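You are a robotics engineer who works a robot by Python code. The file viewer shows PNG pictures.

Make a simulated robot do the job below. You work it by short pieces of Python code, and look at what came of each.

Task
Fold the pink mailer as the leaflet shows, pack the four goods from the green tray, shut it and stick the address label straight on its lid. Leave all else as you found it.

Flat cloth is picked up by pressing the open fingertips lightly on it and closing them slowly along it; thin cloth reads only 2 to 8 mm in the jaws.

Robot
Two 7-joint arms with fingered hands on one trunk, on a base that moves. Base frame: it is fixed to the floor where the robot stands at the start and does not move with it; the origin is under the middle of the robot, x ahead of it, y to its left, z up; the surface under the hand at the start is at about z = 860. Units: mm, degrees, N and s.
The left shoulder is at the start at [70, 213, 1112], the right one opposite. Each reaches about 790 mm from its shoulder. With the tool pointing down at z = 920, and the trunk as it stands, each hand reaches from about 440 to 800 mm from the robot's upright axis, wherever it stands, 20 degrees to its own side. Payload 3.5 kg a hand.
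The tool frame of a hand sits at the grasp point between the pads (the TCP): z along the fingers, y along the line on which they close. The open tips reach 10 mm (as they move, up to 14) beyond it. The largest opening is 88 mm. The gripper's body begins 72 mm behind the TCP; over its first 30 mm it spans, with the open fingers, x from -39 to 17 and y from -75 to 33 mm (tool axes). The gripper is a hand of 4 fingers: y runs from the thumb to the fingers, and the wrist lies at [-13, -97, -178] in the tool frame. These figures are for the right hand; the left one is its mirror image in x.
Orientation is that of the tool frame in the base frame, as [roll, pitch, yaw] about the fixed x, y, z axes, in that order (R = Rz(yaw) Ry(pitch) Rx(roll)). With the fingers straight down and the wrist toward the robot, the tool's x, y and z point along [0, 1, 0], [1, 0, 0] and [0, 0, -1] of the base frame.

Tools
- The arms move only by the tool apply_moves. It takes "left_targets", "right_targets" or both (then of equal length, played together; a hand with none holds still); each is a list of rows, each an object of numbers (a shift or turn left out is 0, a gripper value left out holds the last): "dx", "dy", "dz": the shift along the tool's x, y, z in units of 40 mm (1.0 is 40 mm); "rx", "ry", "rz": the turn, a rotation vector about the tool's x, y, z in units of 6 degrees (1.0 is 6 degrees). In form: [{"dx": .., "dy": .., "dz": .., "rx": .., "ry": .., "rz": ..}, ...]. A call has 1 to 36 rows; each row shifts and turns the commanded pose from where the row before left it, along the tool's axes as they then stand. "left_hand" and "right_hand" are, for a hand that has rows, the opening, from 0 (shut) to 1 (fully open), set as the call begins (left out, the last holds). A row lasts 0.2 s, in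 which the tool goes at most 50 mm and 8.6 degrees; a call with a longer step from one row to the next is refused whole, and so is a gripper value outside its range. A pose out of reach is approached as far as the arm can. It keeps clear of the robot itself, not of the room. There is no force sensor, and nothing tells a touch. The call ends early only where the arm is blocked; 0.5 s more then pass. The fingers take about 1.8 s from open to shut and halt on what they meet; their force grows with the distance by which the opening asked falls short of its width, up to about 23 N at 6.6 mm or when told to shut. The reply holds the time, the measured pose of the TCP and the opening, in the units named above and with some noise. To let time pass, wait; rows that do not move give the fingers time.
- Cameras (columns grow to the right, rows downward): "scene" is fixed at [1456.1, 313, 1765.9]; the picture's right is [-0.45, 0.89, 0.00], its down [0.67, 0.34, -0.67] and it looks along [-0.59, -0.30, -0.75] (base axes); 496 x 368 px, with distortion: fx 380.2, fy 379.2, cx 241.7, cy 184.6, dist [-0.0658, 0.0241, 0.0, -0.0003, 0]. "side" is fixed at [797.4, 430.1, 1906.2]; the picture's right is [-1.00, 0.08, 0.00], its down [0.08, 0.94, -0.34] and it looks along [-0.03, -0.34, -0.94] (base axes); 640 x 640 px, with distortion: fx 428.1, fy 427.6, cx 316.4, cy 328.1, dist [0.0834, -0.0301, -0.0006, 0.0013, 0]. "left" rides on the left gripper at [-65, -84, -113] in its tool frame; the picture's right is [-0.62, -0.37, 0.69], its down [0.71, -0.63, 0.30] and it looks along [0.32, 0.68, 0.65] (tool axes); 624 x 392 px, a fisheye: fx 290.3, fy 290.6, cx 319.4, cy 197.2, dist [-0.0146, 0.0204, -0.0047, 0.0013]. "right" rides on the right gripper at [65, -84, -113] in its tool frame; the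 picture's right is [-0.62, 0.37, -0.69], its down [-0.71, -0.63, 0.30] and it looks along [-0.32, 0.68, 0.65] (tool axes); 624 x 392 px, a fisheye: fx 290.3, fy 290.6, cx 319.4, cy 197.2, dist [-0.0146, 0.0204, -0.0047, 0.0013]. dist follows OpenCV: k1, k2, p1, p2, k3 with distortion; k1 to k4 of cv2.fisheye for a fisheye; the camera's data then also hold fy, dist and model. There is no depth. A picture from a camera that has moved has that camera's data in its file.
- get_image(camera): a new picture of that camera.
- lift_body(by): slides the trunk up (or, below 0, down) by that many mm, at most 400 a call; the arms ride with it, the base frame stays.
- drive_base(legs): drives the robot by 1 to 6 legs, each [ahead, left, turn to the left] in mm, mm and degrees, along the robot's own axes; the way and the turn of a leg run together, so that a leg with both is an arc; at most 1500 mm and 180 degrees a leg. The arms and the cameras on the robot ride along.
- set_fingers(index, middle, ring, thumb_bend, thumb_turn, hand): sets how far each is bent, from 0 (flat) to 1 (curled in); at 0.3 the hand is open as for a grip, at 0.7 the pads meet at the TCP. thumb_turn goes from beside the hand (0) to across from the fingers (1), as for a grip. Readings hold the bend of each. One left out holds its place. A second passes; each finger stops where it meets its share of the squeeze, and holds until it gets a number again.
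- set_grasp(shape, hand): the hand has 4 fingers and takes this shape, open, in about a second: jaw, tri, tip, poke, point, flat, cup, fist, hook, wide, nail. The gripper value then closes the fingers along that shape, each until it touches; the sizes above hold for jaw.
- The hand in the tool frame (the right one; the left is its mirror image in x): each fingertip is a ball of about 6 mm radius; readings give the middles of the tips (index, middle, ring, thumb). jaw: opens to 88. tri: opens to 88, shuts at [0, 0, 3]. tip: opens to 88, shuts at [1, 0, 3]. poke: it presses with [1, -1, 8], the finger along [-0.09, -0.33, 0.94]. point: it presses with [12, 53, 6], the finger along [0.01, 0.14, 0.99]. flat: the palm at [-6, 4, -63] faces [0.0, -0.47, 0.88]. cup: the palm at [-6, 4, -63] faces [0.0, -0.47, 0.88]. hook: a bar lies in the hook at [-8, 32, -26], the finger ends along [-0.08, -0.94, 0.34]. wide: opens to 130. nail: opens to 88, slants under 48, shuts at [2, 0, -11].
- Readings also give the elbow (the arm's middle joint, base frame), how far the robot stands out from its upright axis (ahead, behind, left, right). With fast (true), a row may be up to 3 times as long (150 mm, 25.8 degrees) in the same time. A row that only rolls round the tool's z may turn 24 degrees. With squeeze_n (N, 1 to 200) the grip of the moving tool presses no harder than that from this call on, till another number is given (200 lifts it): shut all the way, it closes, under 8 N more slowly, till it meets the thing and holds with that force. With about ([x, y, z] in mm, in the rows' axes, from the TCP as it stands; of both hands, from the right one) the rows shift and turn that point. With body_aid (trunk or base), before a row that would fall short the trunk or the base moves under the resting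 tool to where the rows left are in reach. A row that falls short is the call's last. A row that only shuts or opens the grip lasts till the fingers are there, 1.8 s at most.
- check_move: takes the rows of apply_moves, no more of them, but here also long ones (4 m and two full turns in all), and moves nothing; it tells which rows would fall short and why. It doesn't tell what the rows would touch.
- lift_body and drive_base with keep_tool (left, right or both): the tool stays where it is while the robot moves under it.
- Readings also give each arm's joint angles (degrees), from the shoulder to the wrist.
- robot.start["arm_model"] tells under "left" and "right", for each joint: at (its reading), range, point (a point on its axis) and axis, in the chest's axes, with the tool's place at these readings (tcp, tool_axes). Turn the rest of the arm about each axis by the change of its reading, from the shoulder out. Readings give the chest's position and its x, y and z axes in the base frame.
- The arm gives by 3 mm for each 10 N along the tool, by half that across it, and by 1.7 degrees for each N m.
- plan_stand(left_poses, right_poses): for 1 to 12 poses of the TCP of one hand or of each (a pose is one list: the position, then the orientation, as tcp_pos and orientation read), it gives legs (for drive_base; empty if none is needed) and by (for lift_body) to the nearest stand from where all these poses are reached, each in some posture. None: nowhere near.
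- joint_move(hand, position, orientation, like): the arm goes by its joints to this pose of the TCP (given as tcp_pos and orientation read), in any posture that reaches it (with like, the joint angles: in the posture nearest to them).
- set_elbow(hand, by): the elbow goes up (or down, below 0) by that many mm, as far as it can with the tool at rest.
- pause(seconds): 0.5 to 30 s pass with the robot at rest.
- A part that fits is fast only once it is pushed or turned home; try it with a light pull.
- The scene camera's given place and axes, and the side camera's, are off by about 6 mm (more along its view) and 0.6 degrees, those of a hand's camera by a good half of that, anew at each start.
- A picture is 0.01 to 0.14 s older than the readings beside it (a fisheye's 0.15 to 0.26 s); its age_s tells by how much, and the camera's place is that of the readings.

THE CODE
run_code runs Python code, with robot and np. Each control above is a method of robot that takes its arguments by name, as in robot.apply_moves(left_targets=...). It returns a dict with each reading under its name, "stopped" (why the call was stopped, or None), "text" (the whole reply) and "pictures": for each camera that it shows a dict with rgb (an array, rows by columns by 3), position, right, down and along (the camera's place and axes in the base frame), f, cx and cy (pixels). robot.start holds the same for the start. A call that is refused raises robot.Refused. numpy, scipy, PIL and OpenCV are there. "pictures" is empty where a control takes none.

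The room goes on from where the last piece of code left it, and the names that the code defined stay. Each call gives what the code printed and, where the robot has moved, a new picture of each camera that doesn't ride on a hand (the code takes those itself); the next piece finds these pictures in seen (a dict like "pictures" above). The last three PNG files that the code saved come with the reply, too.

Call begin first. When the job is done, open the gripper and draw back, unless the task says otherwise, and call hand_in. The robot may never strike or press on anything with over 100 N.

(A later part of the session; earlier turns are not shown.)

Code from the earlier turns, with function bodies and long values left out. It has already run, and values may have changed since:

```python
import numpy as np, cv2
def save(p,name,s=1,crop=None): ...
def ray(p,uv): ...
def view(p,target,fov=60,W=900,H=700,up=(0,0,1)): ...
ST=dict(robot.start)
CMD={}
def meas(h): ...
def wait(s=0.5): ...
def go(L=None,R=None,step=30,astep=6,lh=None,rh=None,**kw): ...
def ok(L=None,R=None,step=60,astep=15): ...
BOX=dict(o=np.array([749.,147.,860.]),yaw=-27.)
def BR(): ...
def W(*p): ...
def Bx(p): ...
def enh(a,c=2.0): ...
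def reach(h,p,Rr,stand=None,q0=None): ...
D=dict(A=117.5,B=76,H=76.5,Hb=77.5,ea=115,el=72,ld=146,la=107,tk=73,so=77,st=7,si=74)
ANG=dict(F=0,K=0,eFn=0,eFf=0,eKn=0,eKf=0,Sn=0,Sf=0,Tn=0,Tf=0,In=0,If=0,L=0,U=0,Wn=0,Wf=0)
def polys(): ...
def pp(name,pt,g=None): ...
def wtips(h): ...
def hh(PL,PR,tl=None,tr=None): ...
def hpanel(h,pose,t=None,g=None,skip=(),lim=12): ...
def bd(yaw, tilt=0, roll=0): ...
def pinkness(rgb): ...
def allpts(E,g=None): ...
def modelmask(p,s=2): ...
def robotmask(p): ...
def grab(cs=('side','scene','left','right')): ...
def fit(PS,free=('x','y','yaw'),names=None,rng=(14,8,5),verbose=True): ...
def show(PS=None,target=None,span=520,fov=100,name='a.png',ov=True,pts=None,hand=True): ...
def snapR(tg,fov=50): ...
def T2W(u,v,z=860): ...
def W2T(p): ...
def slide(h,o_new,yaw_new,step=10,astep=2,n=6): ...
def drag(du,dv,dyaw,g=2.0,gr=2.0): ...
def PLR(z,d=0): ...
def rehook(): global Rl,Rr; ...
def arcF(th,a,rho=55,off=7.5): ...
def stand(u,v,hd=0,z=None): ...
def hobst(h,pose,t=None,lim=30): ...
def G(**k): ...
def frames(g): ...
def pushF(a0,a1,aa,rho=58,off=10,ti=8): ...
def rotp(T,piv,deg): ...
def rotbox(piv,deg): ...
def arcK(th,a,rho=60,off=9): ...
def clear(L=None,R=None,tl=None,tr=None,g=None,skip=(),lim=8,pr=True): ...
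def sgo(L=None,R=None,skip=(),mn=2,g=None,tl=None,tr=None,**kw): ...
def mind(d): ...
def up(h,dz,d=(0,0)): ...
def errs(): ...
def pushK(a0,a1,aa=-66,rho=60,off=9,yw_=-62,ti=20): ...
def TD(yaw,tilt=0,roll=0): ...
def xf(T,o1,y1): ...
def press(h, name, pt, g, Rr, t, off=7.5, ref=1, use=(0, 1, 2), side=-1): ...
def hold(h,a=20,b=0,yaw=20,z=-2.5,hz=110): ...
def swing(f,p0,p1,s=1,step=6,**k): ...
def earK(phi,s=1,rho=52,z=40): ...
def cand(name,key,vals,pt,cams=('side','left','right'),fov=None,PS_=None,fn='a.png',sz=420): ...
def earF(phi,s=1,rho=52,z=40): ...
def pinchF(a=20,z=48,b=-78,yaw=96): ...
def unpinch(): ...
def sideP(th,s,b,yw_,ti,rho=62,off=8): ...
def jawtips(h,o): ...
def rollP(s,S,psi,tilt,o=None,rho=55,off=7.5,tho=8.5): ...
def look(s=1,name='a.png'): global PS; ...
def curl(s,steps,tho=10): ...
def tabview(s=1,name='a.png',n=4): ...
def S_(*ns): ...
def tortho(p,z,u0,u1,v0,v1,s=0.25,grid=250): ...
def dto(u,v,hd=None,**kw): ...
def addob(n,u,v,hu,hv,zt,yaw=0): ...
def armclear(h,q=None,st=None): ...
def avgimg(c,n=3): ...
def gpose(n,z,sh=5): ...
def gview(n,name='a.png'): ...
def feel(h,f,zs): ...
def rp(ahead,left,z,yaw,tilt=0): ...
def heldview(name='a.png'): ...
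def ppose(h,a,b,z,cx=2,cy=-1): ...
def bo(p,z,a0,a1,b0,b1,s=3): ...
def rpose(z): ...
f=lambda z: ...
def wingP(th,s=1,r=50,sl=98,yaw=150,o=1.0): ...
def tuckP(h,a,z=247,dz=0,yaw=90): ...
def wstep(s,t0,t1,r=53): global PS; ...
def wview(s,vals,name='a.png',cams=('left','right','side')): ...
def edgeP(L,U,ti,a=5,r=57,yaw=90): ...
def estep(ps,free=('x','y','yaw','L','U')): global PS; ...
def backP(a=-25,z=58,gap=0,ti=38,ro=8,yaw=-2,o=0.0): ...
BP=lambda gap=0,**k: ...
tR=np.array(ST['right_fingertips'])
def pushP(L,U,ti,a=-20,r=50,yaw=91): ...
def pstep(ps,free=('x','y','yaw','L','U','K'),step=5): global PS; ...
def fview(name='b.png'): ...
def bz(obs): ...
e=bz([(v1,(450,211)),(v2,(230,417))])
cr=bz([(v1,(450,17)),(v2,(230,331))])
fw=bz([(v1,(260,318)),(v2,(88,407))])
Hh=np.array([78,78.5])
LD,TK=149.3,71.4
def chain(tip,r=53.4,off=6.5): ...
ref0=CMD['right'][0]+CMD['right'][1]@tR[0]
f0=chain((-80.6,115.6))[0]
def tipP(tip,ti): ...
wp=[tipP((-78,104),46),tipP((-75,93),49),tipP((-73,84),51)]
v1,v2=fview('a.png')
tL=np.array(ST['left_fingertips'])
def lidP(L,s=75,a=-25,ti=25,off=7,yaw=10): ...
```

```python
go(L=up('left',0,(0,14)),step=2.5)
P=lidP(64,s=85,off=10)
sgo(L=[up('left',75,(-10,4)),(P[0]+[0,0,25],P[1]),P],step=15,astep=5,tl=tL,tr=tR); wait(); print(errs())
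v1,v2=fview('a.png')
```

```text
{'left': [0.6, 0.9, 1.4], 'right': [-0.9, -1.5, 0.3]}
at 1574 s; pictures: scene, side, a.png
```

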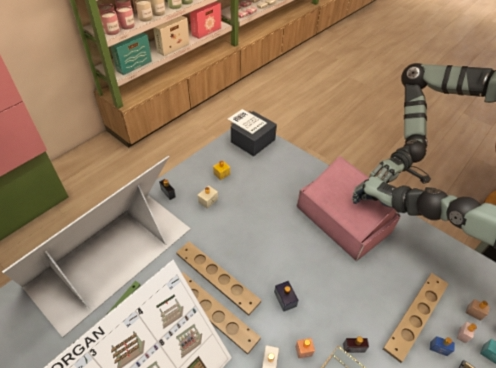

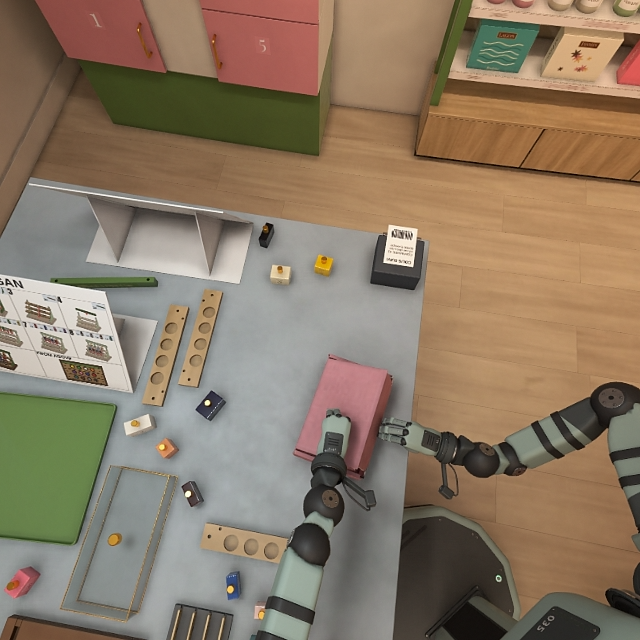

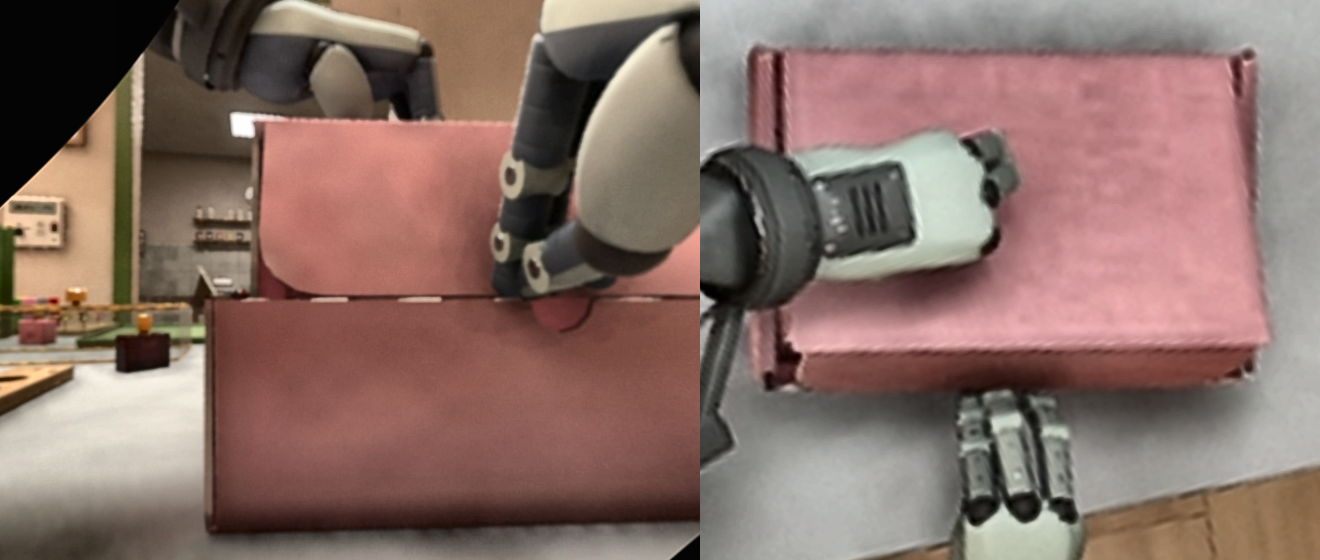

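```python
D['ld']=149.5; D['tk']=71; print(polys()['U'],polys()['Wf'])
BOX['o']=BOX['o']+BR()@np.array([0,9,0.]); ANG.update(L=64,U=96,K=88.5)
PS=grab(); fit(PS,free=('x','y','yaw','L','U'),rng=(8,5,4)); show(PS,W(0,0,110),360,'a.png',pts=np.vstack([wtips('left'),wtips('right')]))
v1,v2=fview('b.png'); print(Bx(wtips('right')),Bx(wtips('left')),pp('U',(0,374)),pp('U',(0,303)))
```

```text
[(-102, 303.0), (102, 303.0), (102, 356.0), (97, 369.0), (84, 374.0), (-84, 374.0), (-97, 369.0), (-102, 356.0)] [(107, 155.5), (124, 160.5), (145, 176.5), (162, 197.5), (174, 220.5), (174, 273.5), (107, 297.0)]
fit {'x': (715.2, 0.2), 'y': (284.8, 0.2), 'yaw': (-115.1, 0.1), 'L': (64.7, 0.2), 'U': (95.0, 0.4)} n [172, 215, 63, 90] med 0.42
[[-20.2 -85.2  83.6]
 [ -8.1 -85.6  85.6]
 [  8.2 -86.2  87.5]
 [-13.3 -87.2  85.1]] [[-26.3  -0.5 127.9]
 [-29.   15.1 128.1]
 [-29.7  27.6 132.4]
 [-23.1   7.8 134.6]] [  0.  -81.2  81. ] [  0.  -54.4 146.7]
at 1574 s; pictures: a.png, b.png
```

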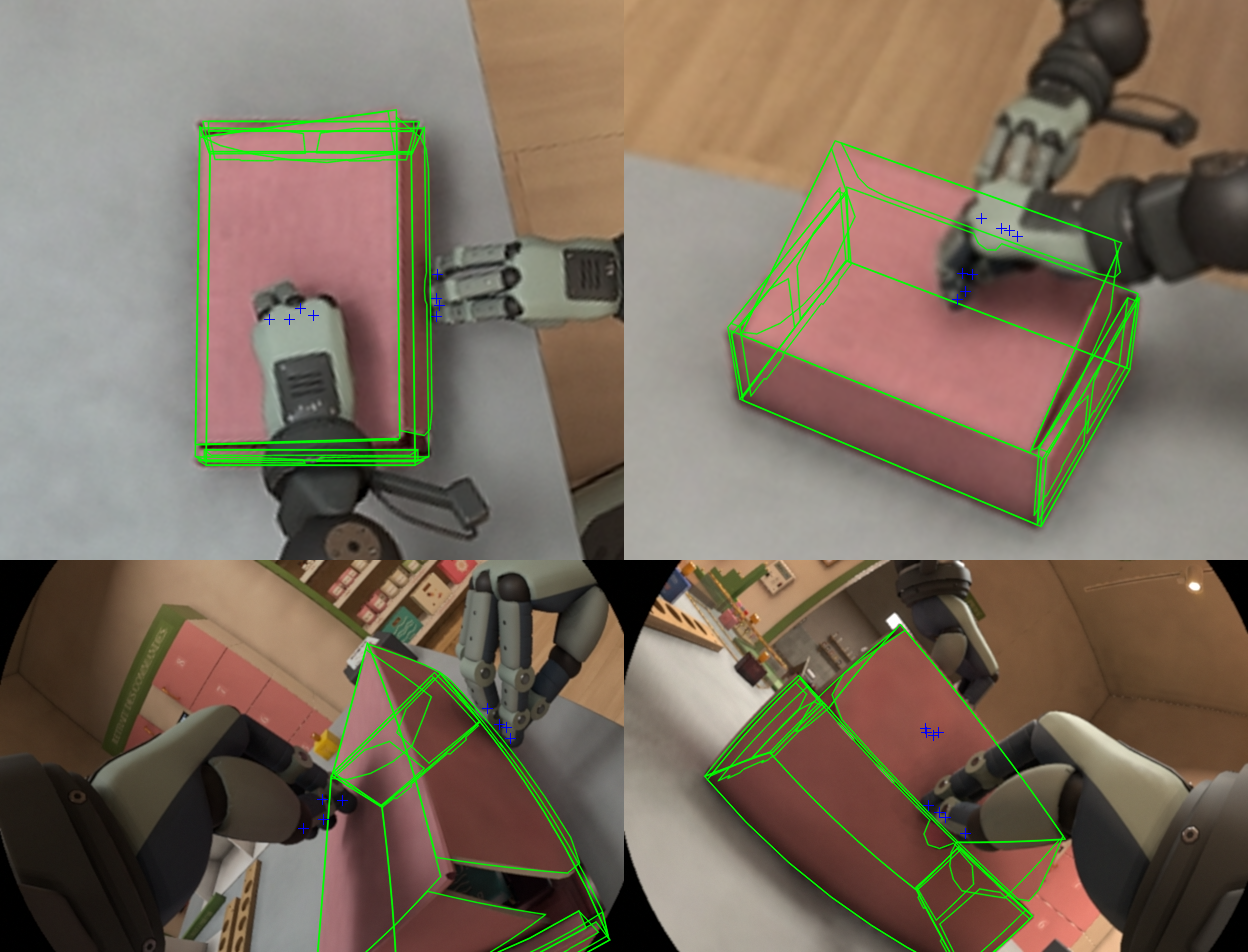

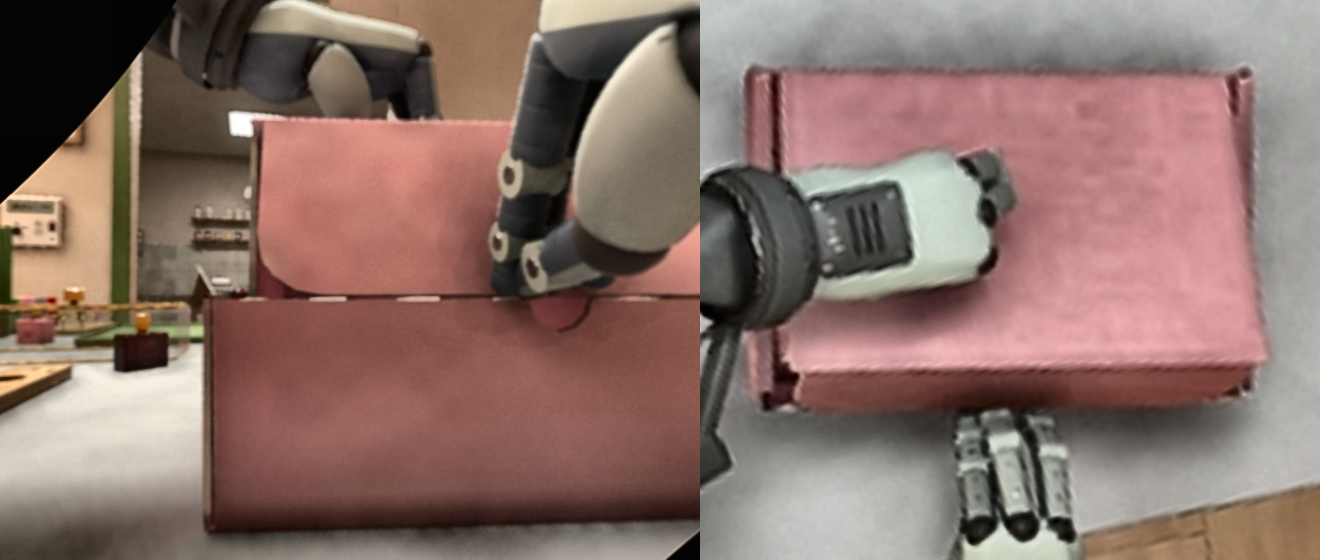

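```python
tL=np.array(ST['left_fingertips']); tR=np.array(ST['right_fingertips'])
LP=lambda L,off=7.2,s=44: lidP(L,s=s,a=-15,off=off)
go(L=[LP(64.7,16),LP(64.7,7.0)],step=5); wait(); print(errs())
go(R=[up('right',4,(0,-10)),up('right',14,(0,-24)),up('right',30,(0,-44))],step=5); wait(); print(errs())
ANG.update(L=62,U=68); PS=grab(); fit(PS,free=('x','y','yaw','L','U'),rng=(14,8,5,4)); show(PS,W(0,0,110),360,'a.png',pts=np.vstack([wtips('left'),wtips('right')]))
print(Bx(wtips('right')),Bx(wtips('left')),pp('U',(0,374)),pp('U',(0,303)))
```

```text
{'left': [1.8, 1.3, -1.1], 'right': [-0.8, -1.4, 0.4]}
{'left': [1.8, 1.3, -1.1], 'right': [1.0, 0.5, 0.7]}
fit {'x': (714.5, 0.2), 'y': (284.1, 0.2), 'yaw': (-114.9, 0.2), 'L': (64.7, 0.2), 'U': (77.3, 0.4)} n [117, 211, 104, 105] med 0.43
[[ -24.  -127.7  115.3]
 [ -12.  -128.3  116. ]
 [   4.4 -129.   117.9]
 [ -17.1 -129.9  115.5]] [[-18.7  44.2 103.1]
 [-20.4  59.8 103.9]
 [-21.1  72.2 108.1]
 [-14.5  52.5 110.4]] [   0.  -100.    92.2] [  0.  -54.5 146.7]
at 1581 s; pictures: scene, side, a.png
```

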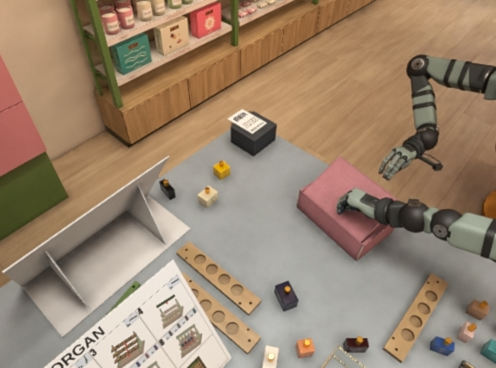

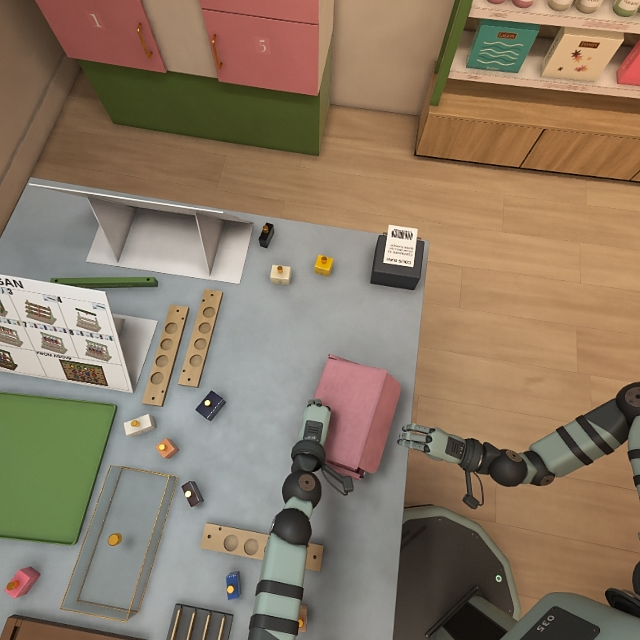

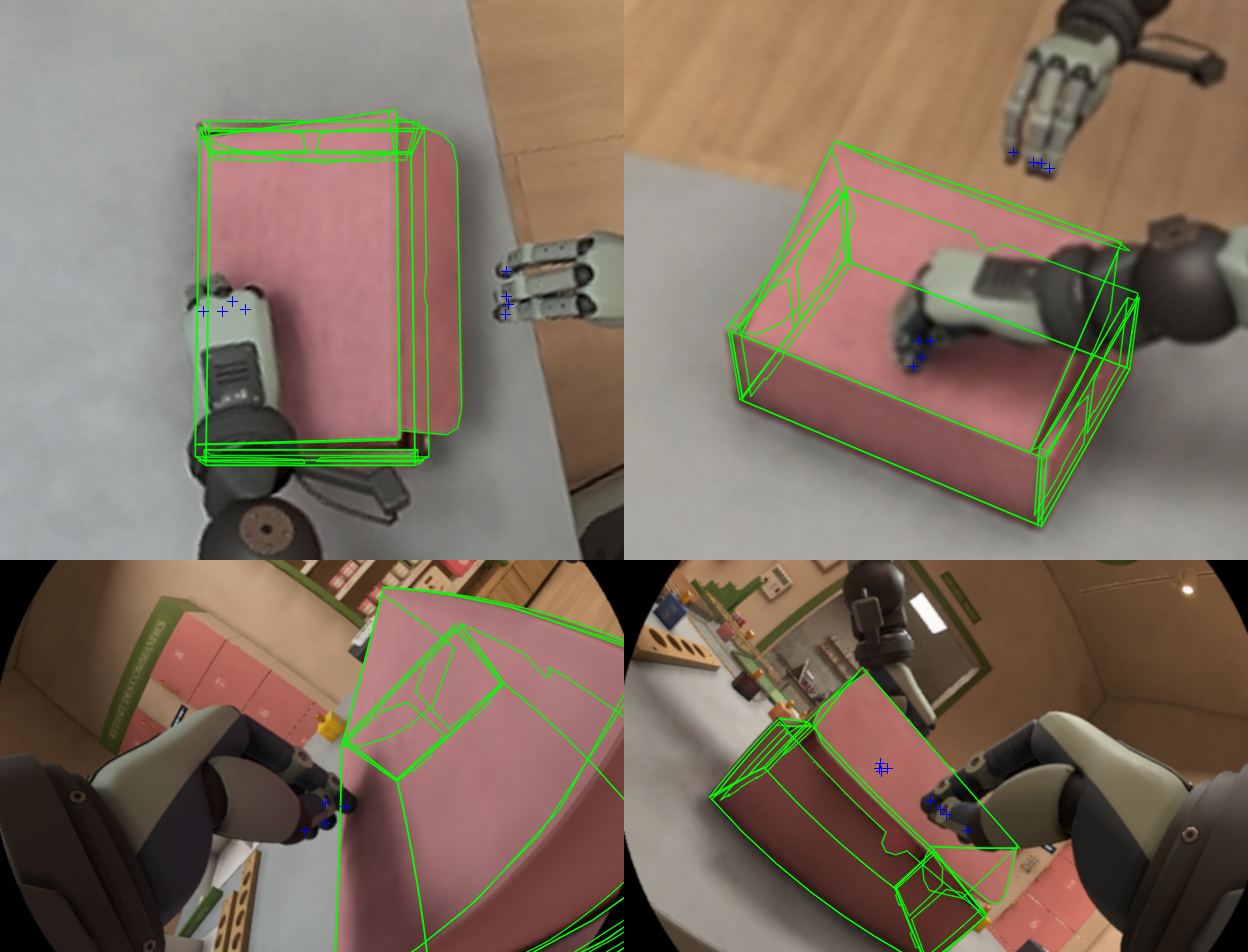

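```python
def pushP(L,U,ti,a=-20,r=46,yaw=91):
    return press('right','U',(a,303+r),G(L=L,U=U),bd(yaw,ti),tR,off=7.0,use=(0,1,2,3),ref=0)
go(L=LP(61,7.0),step=2); wait()
go(R=[pushP(61,66,45),pushP(61,77,45),pushP(61,86,48),pushP(61,95,51),pushP(61,103,54)],step=5,astep=3); wait(0.5); print(errs())
ANG.update(L=61,U=101); PS=grab(); fit(PS,free=('x','y','yaw','L','U'),rng=(8,5,4))
print(Bx(wtips('right'))[0],Bx(wtips('left'))[0],pp('U',(0,374)),pp('U',(0,303)))
v1,v2=fview('a.png')
```

```text
{'left': [0.6, 1.8, 1.0], 'right': [-0.6, -0.5, 1.0]}
fit {'x': (719.6, 0.3), 'y': (282.9, 0.2), 'yaw': (-115.3, 0.2), 'L': (61.9, 0.3), 'U': (95.0, 0.7)} n [111, 187, 81, 44] med 0.43
[-17.  -76.8 113.9] [-17.1  39.  107.5] [  0.  -81.   88.8] [  0.  -50.9 153.2]
at 1586 s; pictures: scene, side, a.png
```

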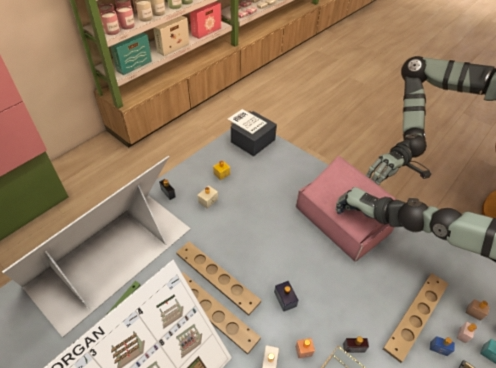

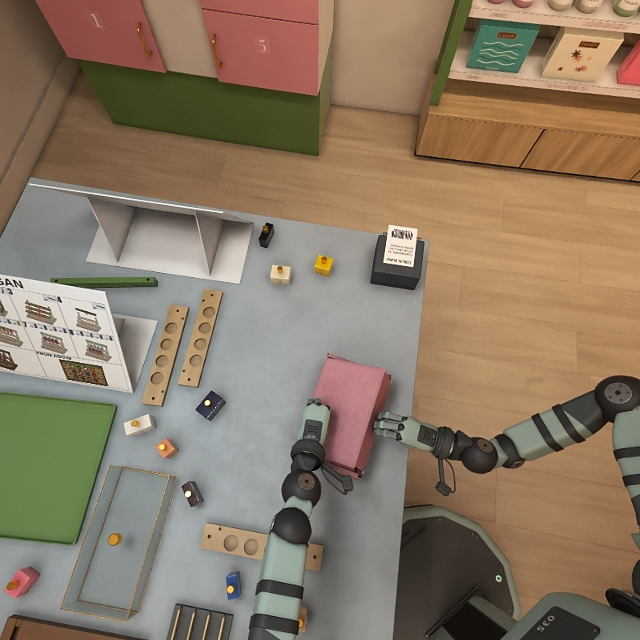

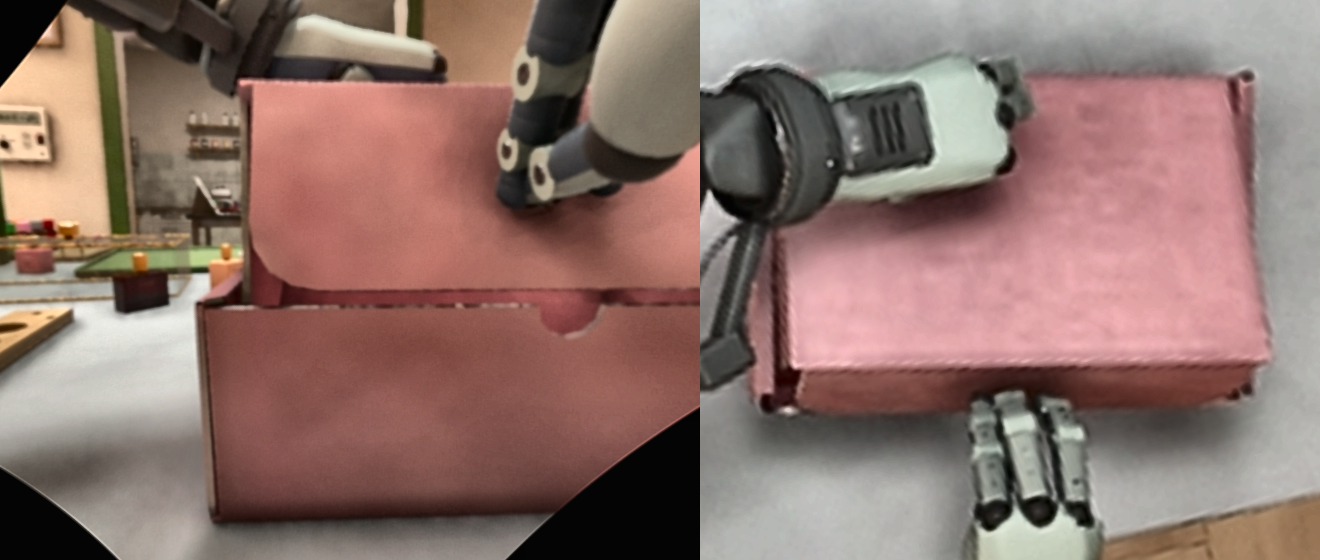

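```python
go(R=up('right',5.5,(0,6)),step=2); wait(0.5); print(errs())
ANG.update(U=100); PS=grab(); fit(PS,free=('x','y','yaw','L','U'),rng=(8,5,4))
print(Bx(wtips('right'))[0],Bx(wtips('left'))[0],pp('U',(0,374)),pp('U',(0,303)))
v1,v2=fview('a.png')
```

```text
{'left': [1.5, -0.4, 2.1], 'right': [-0.8, 2.3, -0.8]}
fit {'x': (718.7, 0.3), 'y': (282.0, 0.3), 'yaw': (-115.2, 0.2), 'L': (62.1, 0.3), 'U': (-48.2, 0.7)} n [104, 164, 54, 47] med 0.47
[-20.9 -71.7 117.6] [-16.5  41.2 108.6] [  0.  -65.8 222.3] [  0.  -51.1 152.8]
at 1588 s; pictures: scene, side, a.png
```

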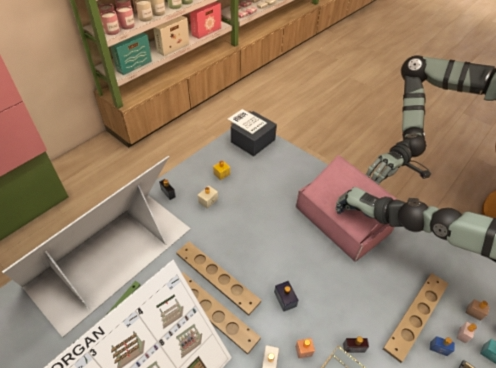

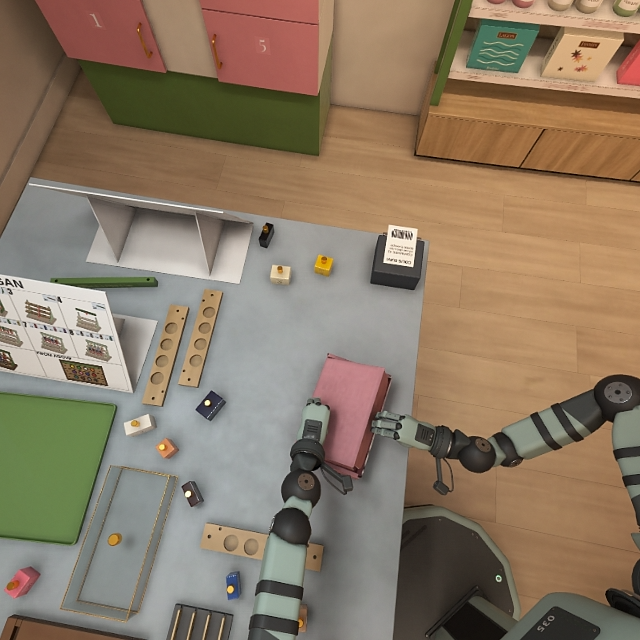

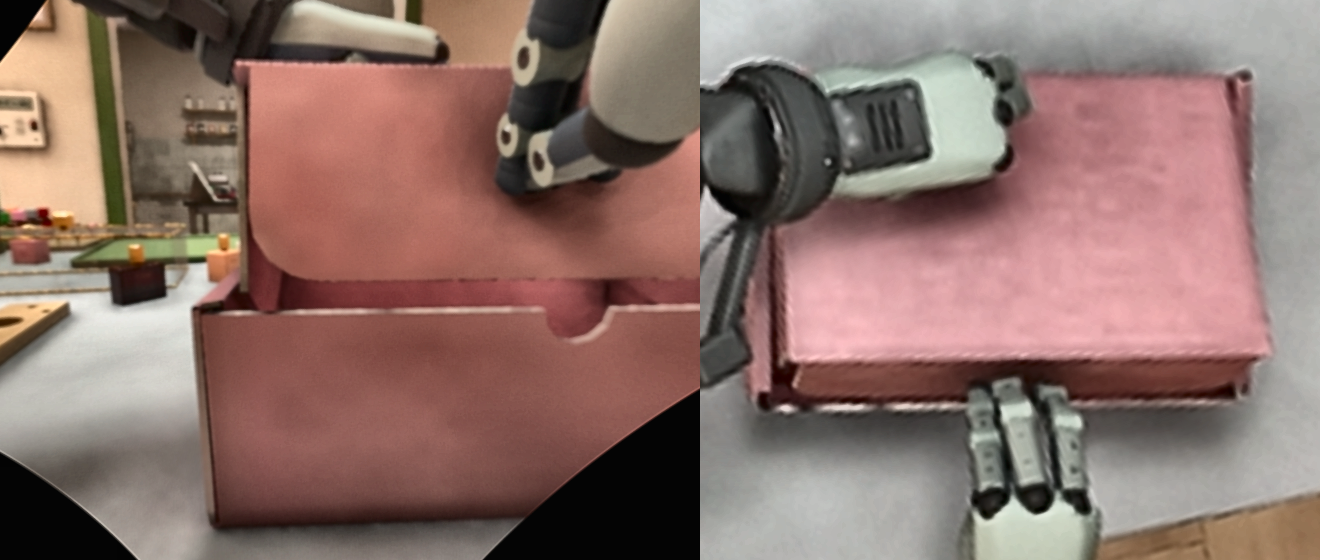

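```python
ANG.update(L=61,U=100)
fa=chain((-74,87),41); print(fa)
p0,R0_=CMD['right']; l0,RL=CMD['left']; La=LP(61,7.0,46)[0]
Ls=[];Rs=[]
for tz,r in ((80,40),(72,38),(64,36),(56,34)):
    f,ang,U=chain((-73.5,tz),r); d=f-fa[0]; L=61+(fa[1]-ang)+0.7
    Rs.append((p0+BR()@np.array([0,d[0],d[1]]),R0_)); Ls.append((l0+LP(L,7.0,46)[0]-La,RL)); print(tz,d.round(1),round(L,1),round(U,1))
go(L=Ls,R=Rs,step=3); wait(0.5); print(errs(),Bx(wtips('right'))[0])
v1,v2=fview('a.png')
```

```text
(array([-70.2, 117.8]), np.float64(30.572292875342526), np.float64(101.39489426596946))
80 [-0.9 -5.9] 64.3 102.0
72 [ -2.1 -11.8] 67.3 101.9
64 [ -3.3 -17.9] 70.4 101.4
56 [ -4.4 -23.9] 73.4 100.6
{'left': [2.1, 0.1, 3.0], 'right': [1.0, 1.7, -1.0]} [-21.1 -74.2  93.5]
at 1591 s; pictures: scene, side, a.png
```

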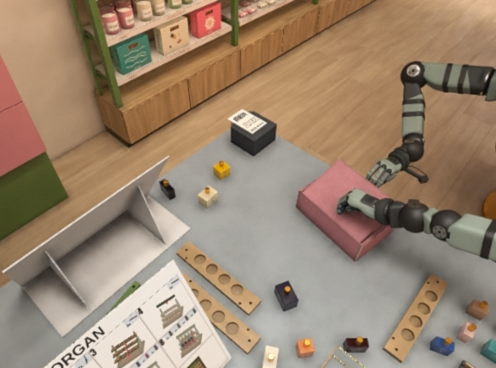

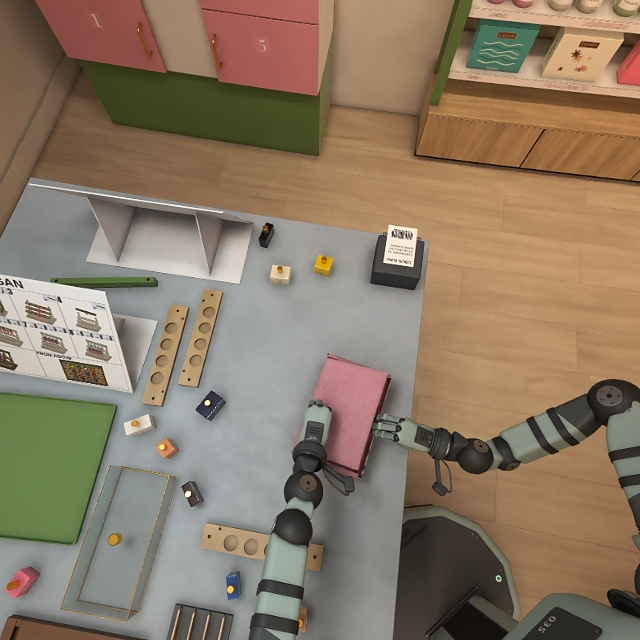

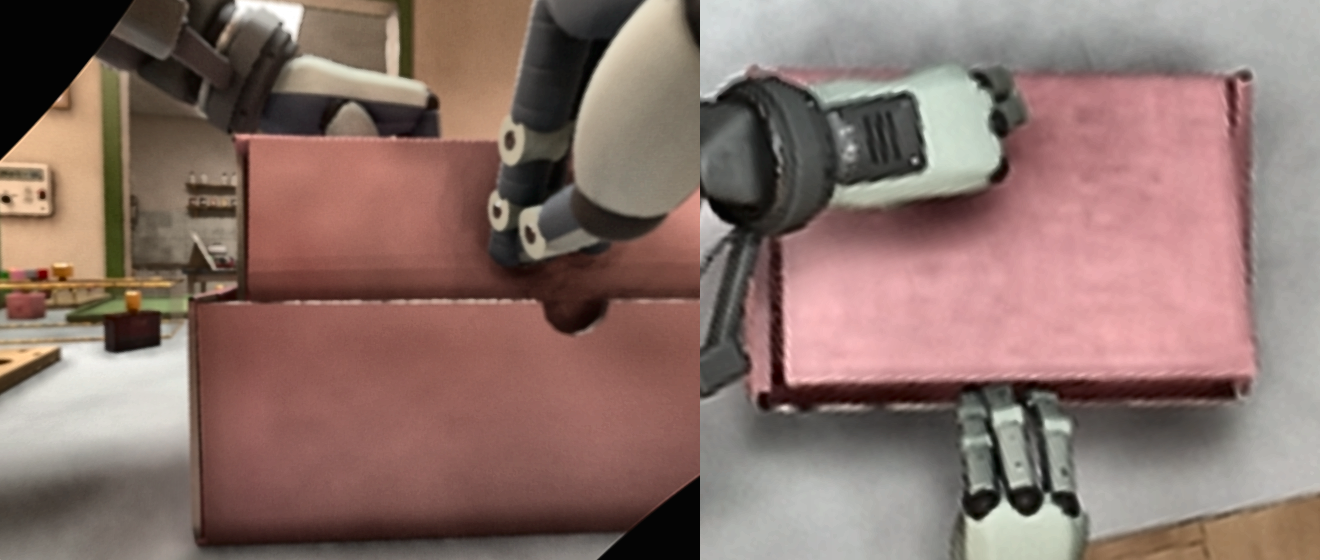

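```python
go(L=(l0+LP(79,7.0,46)[0]-La,RL),R=up('right',3,(0,-16)),step=3)
ANG.update(L=77,U=98)
def RP(L,off=7.2,s=128,a=0,ti=22): return press('right','L',(a,153.5+s),G(L=L),bd(100,ti),tR,off=off,use=(0,1,2,3),ref=0)
sgo(R=[up('right',50,(0,-5)),RP(72,22),RP(74,9)],step=12,astep=6,tl=tL,tr=tR)
v1,v2=fview('b.png')
for L in (78,82,85,88):
    go(R=RP(L),step=4)
go(L=up('left',12),step=6); wait(0.5); print(errs(),Bx(wtips('right')))
v1,v2=fview('a.png')
```

```text
{'left': [1.3, 1.5, 0.8], 'right': [2.0, 0.6, 0.7]} [[ -1.8 -47.6  95.3]
 [ 13.1 -41.8  95.7]
 [ 26.4 -40.8  98.9]
 [  6.3 -45.7  98. ]]
at 1601 s; pictures: scene, side, b.png, a.png
```

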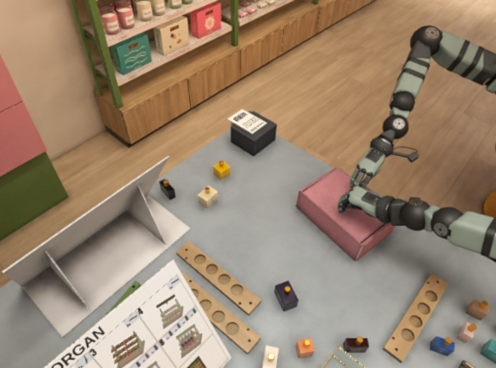

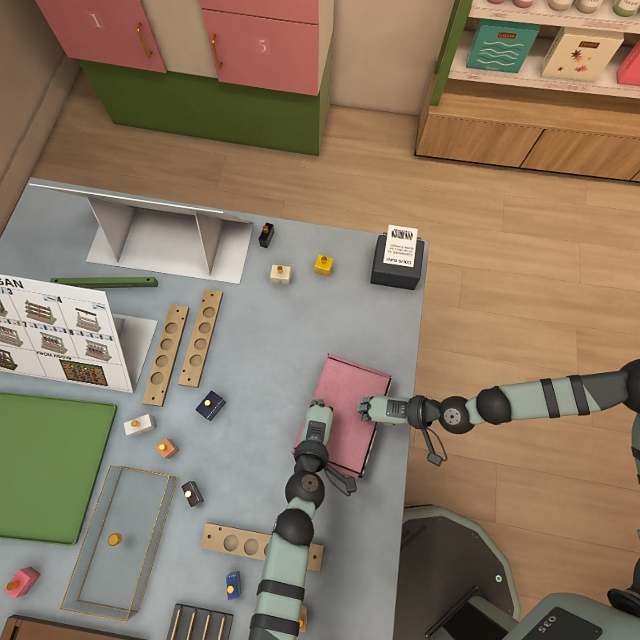

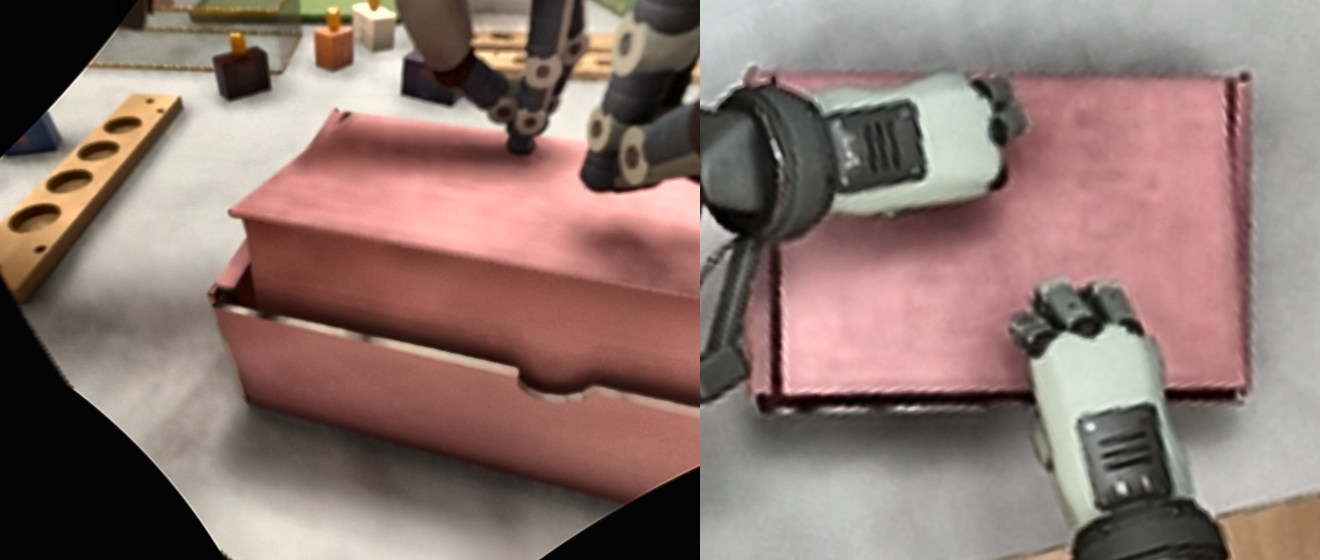

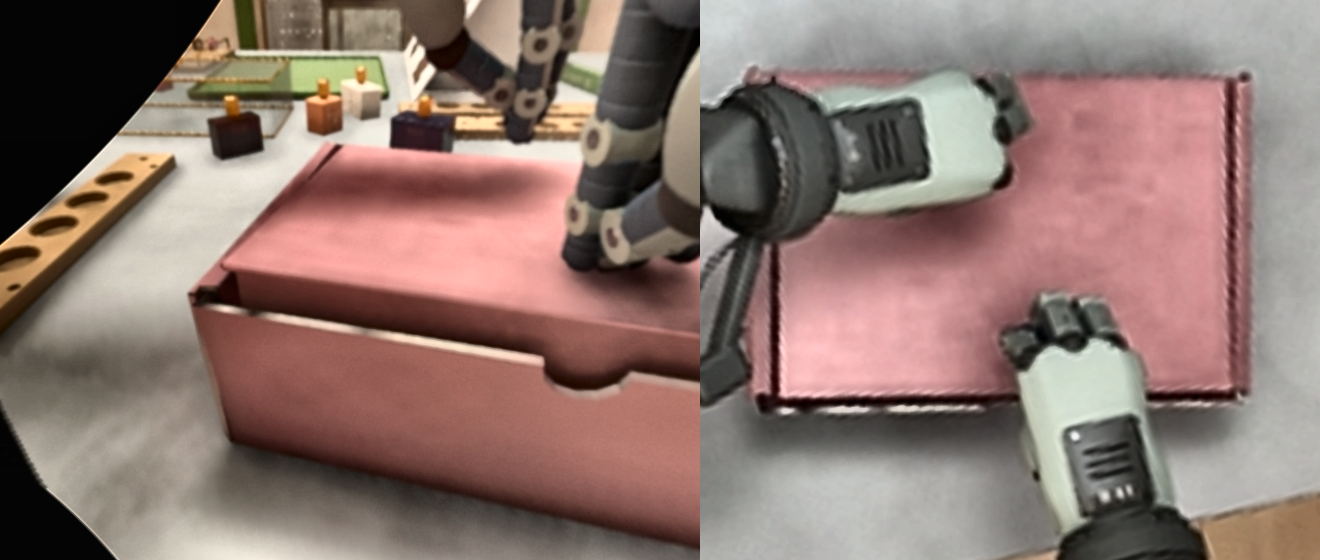

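```python
sgo(L=[up('left',50,(-30,0)),(W(-230,30,130),bd(45,25))],step=20,tl=tL,tr=tR,skip=('L',))
for L in (90,91.5,92.5,93.5,94.5):
    go(R=RP(L),step=2); wait(0.5); a=meas('right')[0][2]; wait(0.5); m=(a+meas('right')[0][2])/2; e=m-CMD['right'][0][2]; print(L,round(e,1),Bx(wtips('right'))[:,2].round(1))
    if e>3: break
v1,v2=fview('a.png')
pl=avgimg('left',2); save(enh(view(pl,W(-100,-20,70),70,1100,600)['rgb']),'b.png')
```

```text
90 -0.0 [90.3 91.6 93.9 93.6]
91.5 0.6 [87.9 87.1 90.8 89.5]
92.5 1.4 [86.8 86.9 89.5 89.5]
93.5 1.0 [82.  84.5 86.8 86.6]
94.5 1.7 [81.9 82.6 85.3 89.1]
at 1616 s; pictures: scene, side, a.png, b.png
```

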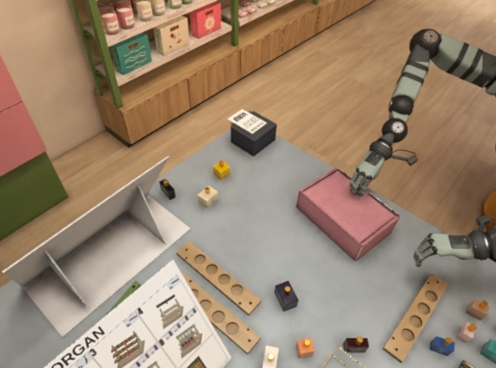

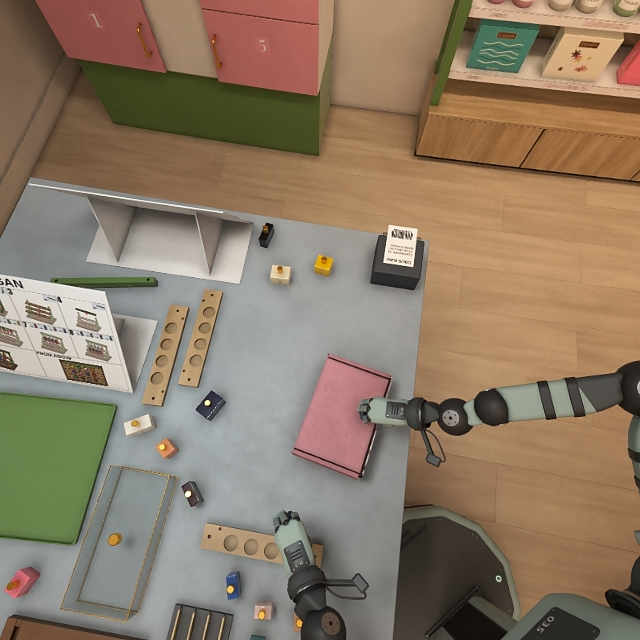

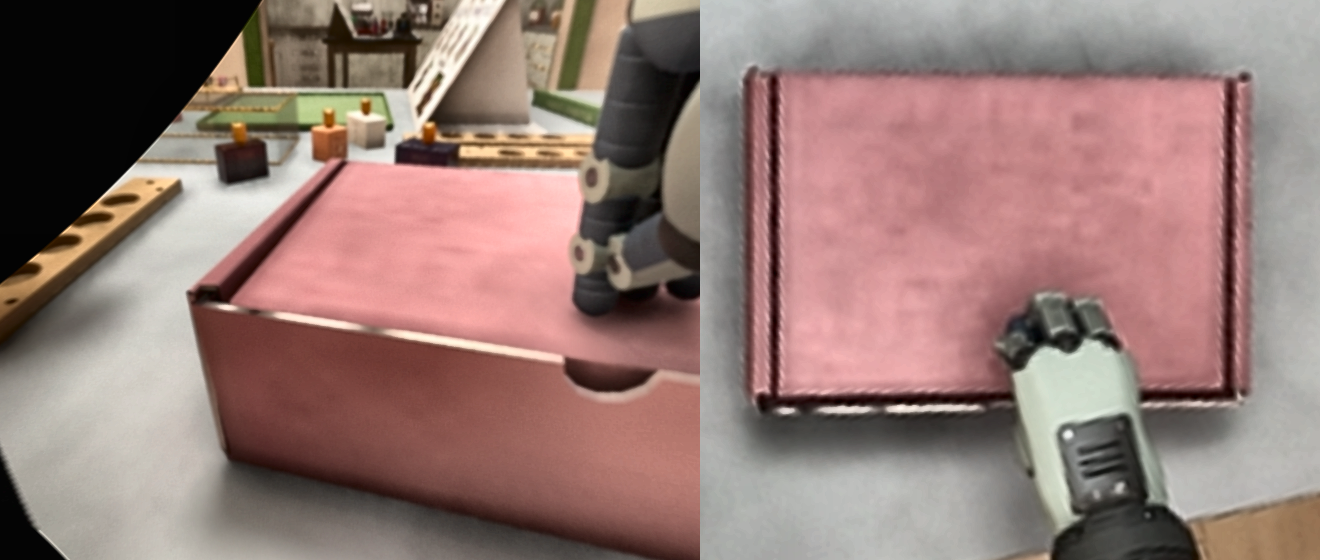

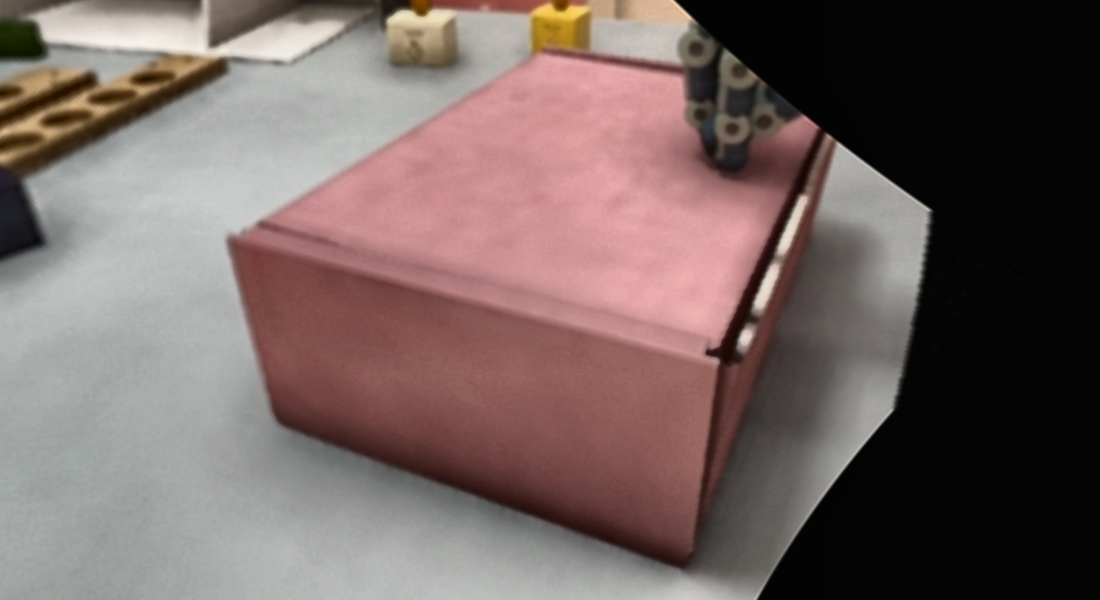

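```python
wait(20)
go(R=up('right',25),step=3); wait(3)
v1,v2=fview('a.png')
pl=avgimg('left',2); va=view(pl,W(-100,-20,70),70,1100,600); wait(20); pl=avgimg('left',2); vb=view(pl,W(-100,-20,70),70,1100,600)
save(np.vstack([enh(va['rgb']),enh(vb['rgb'])]),'b.png')
```

```text
at 1665 s; pictures: scene, side, a.png, b.png
```

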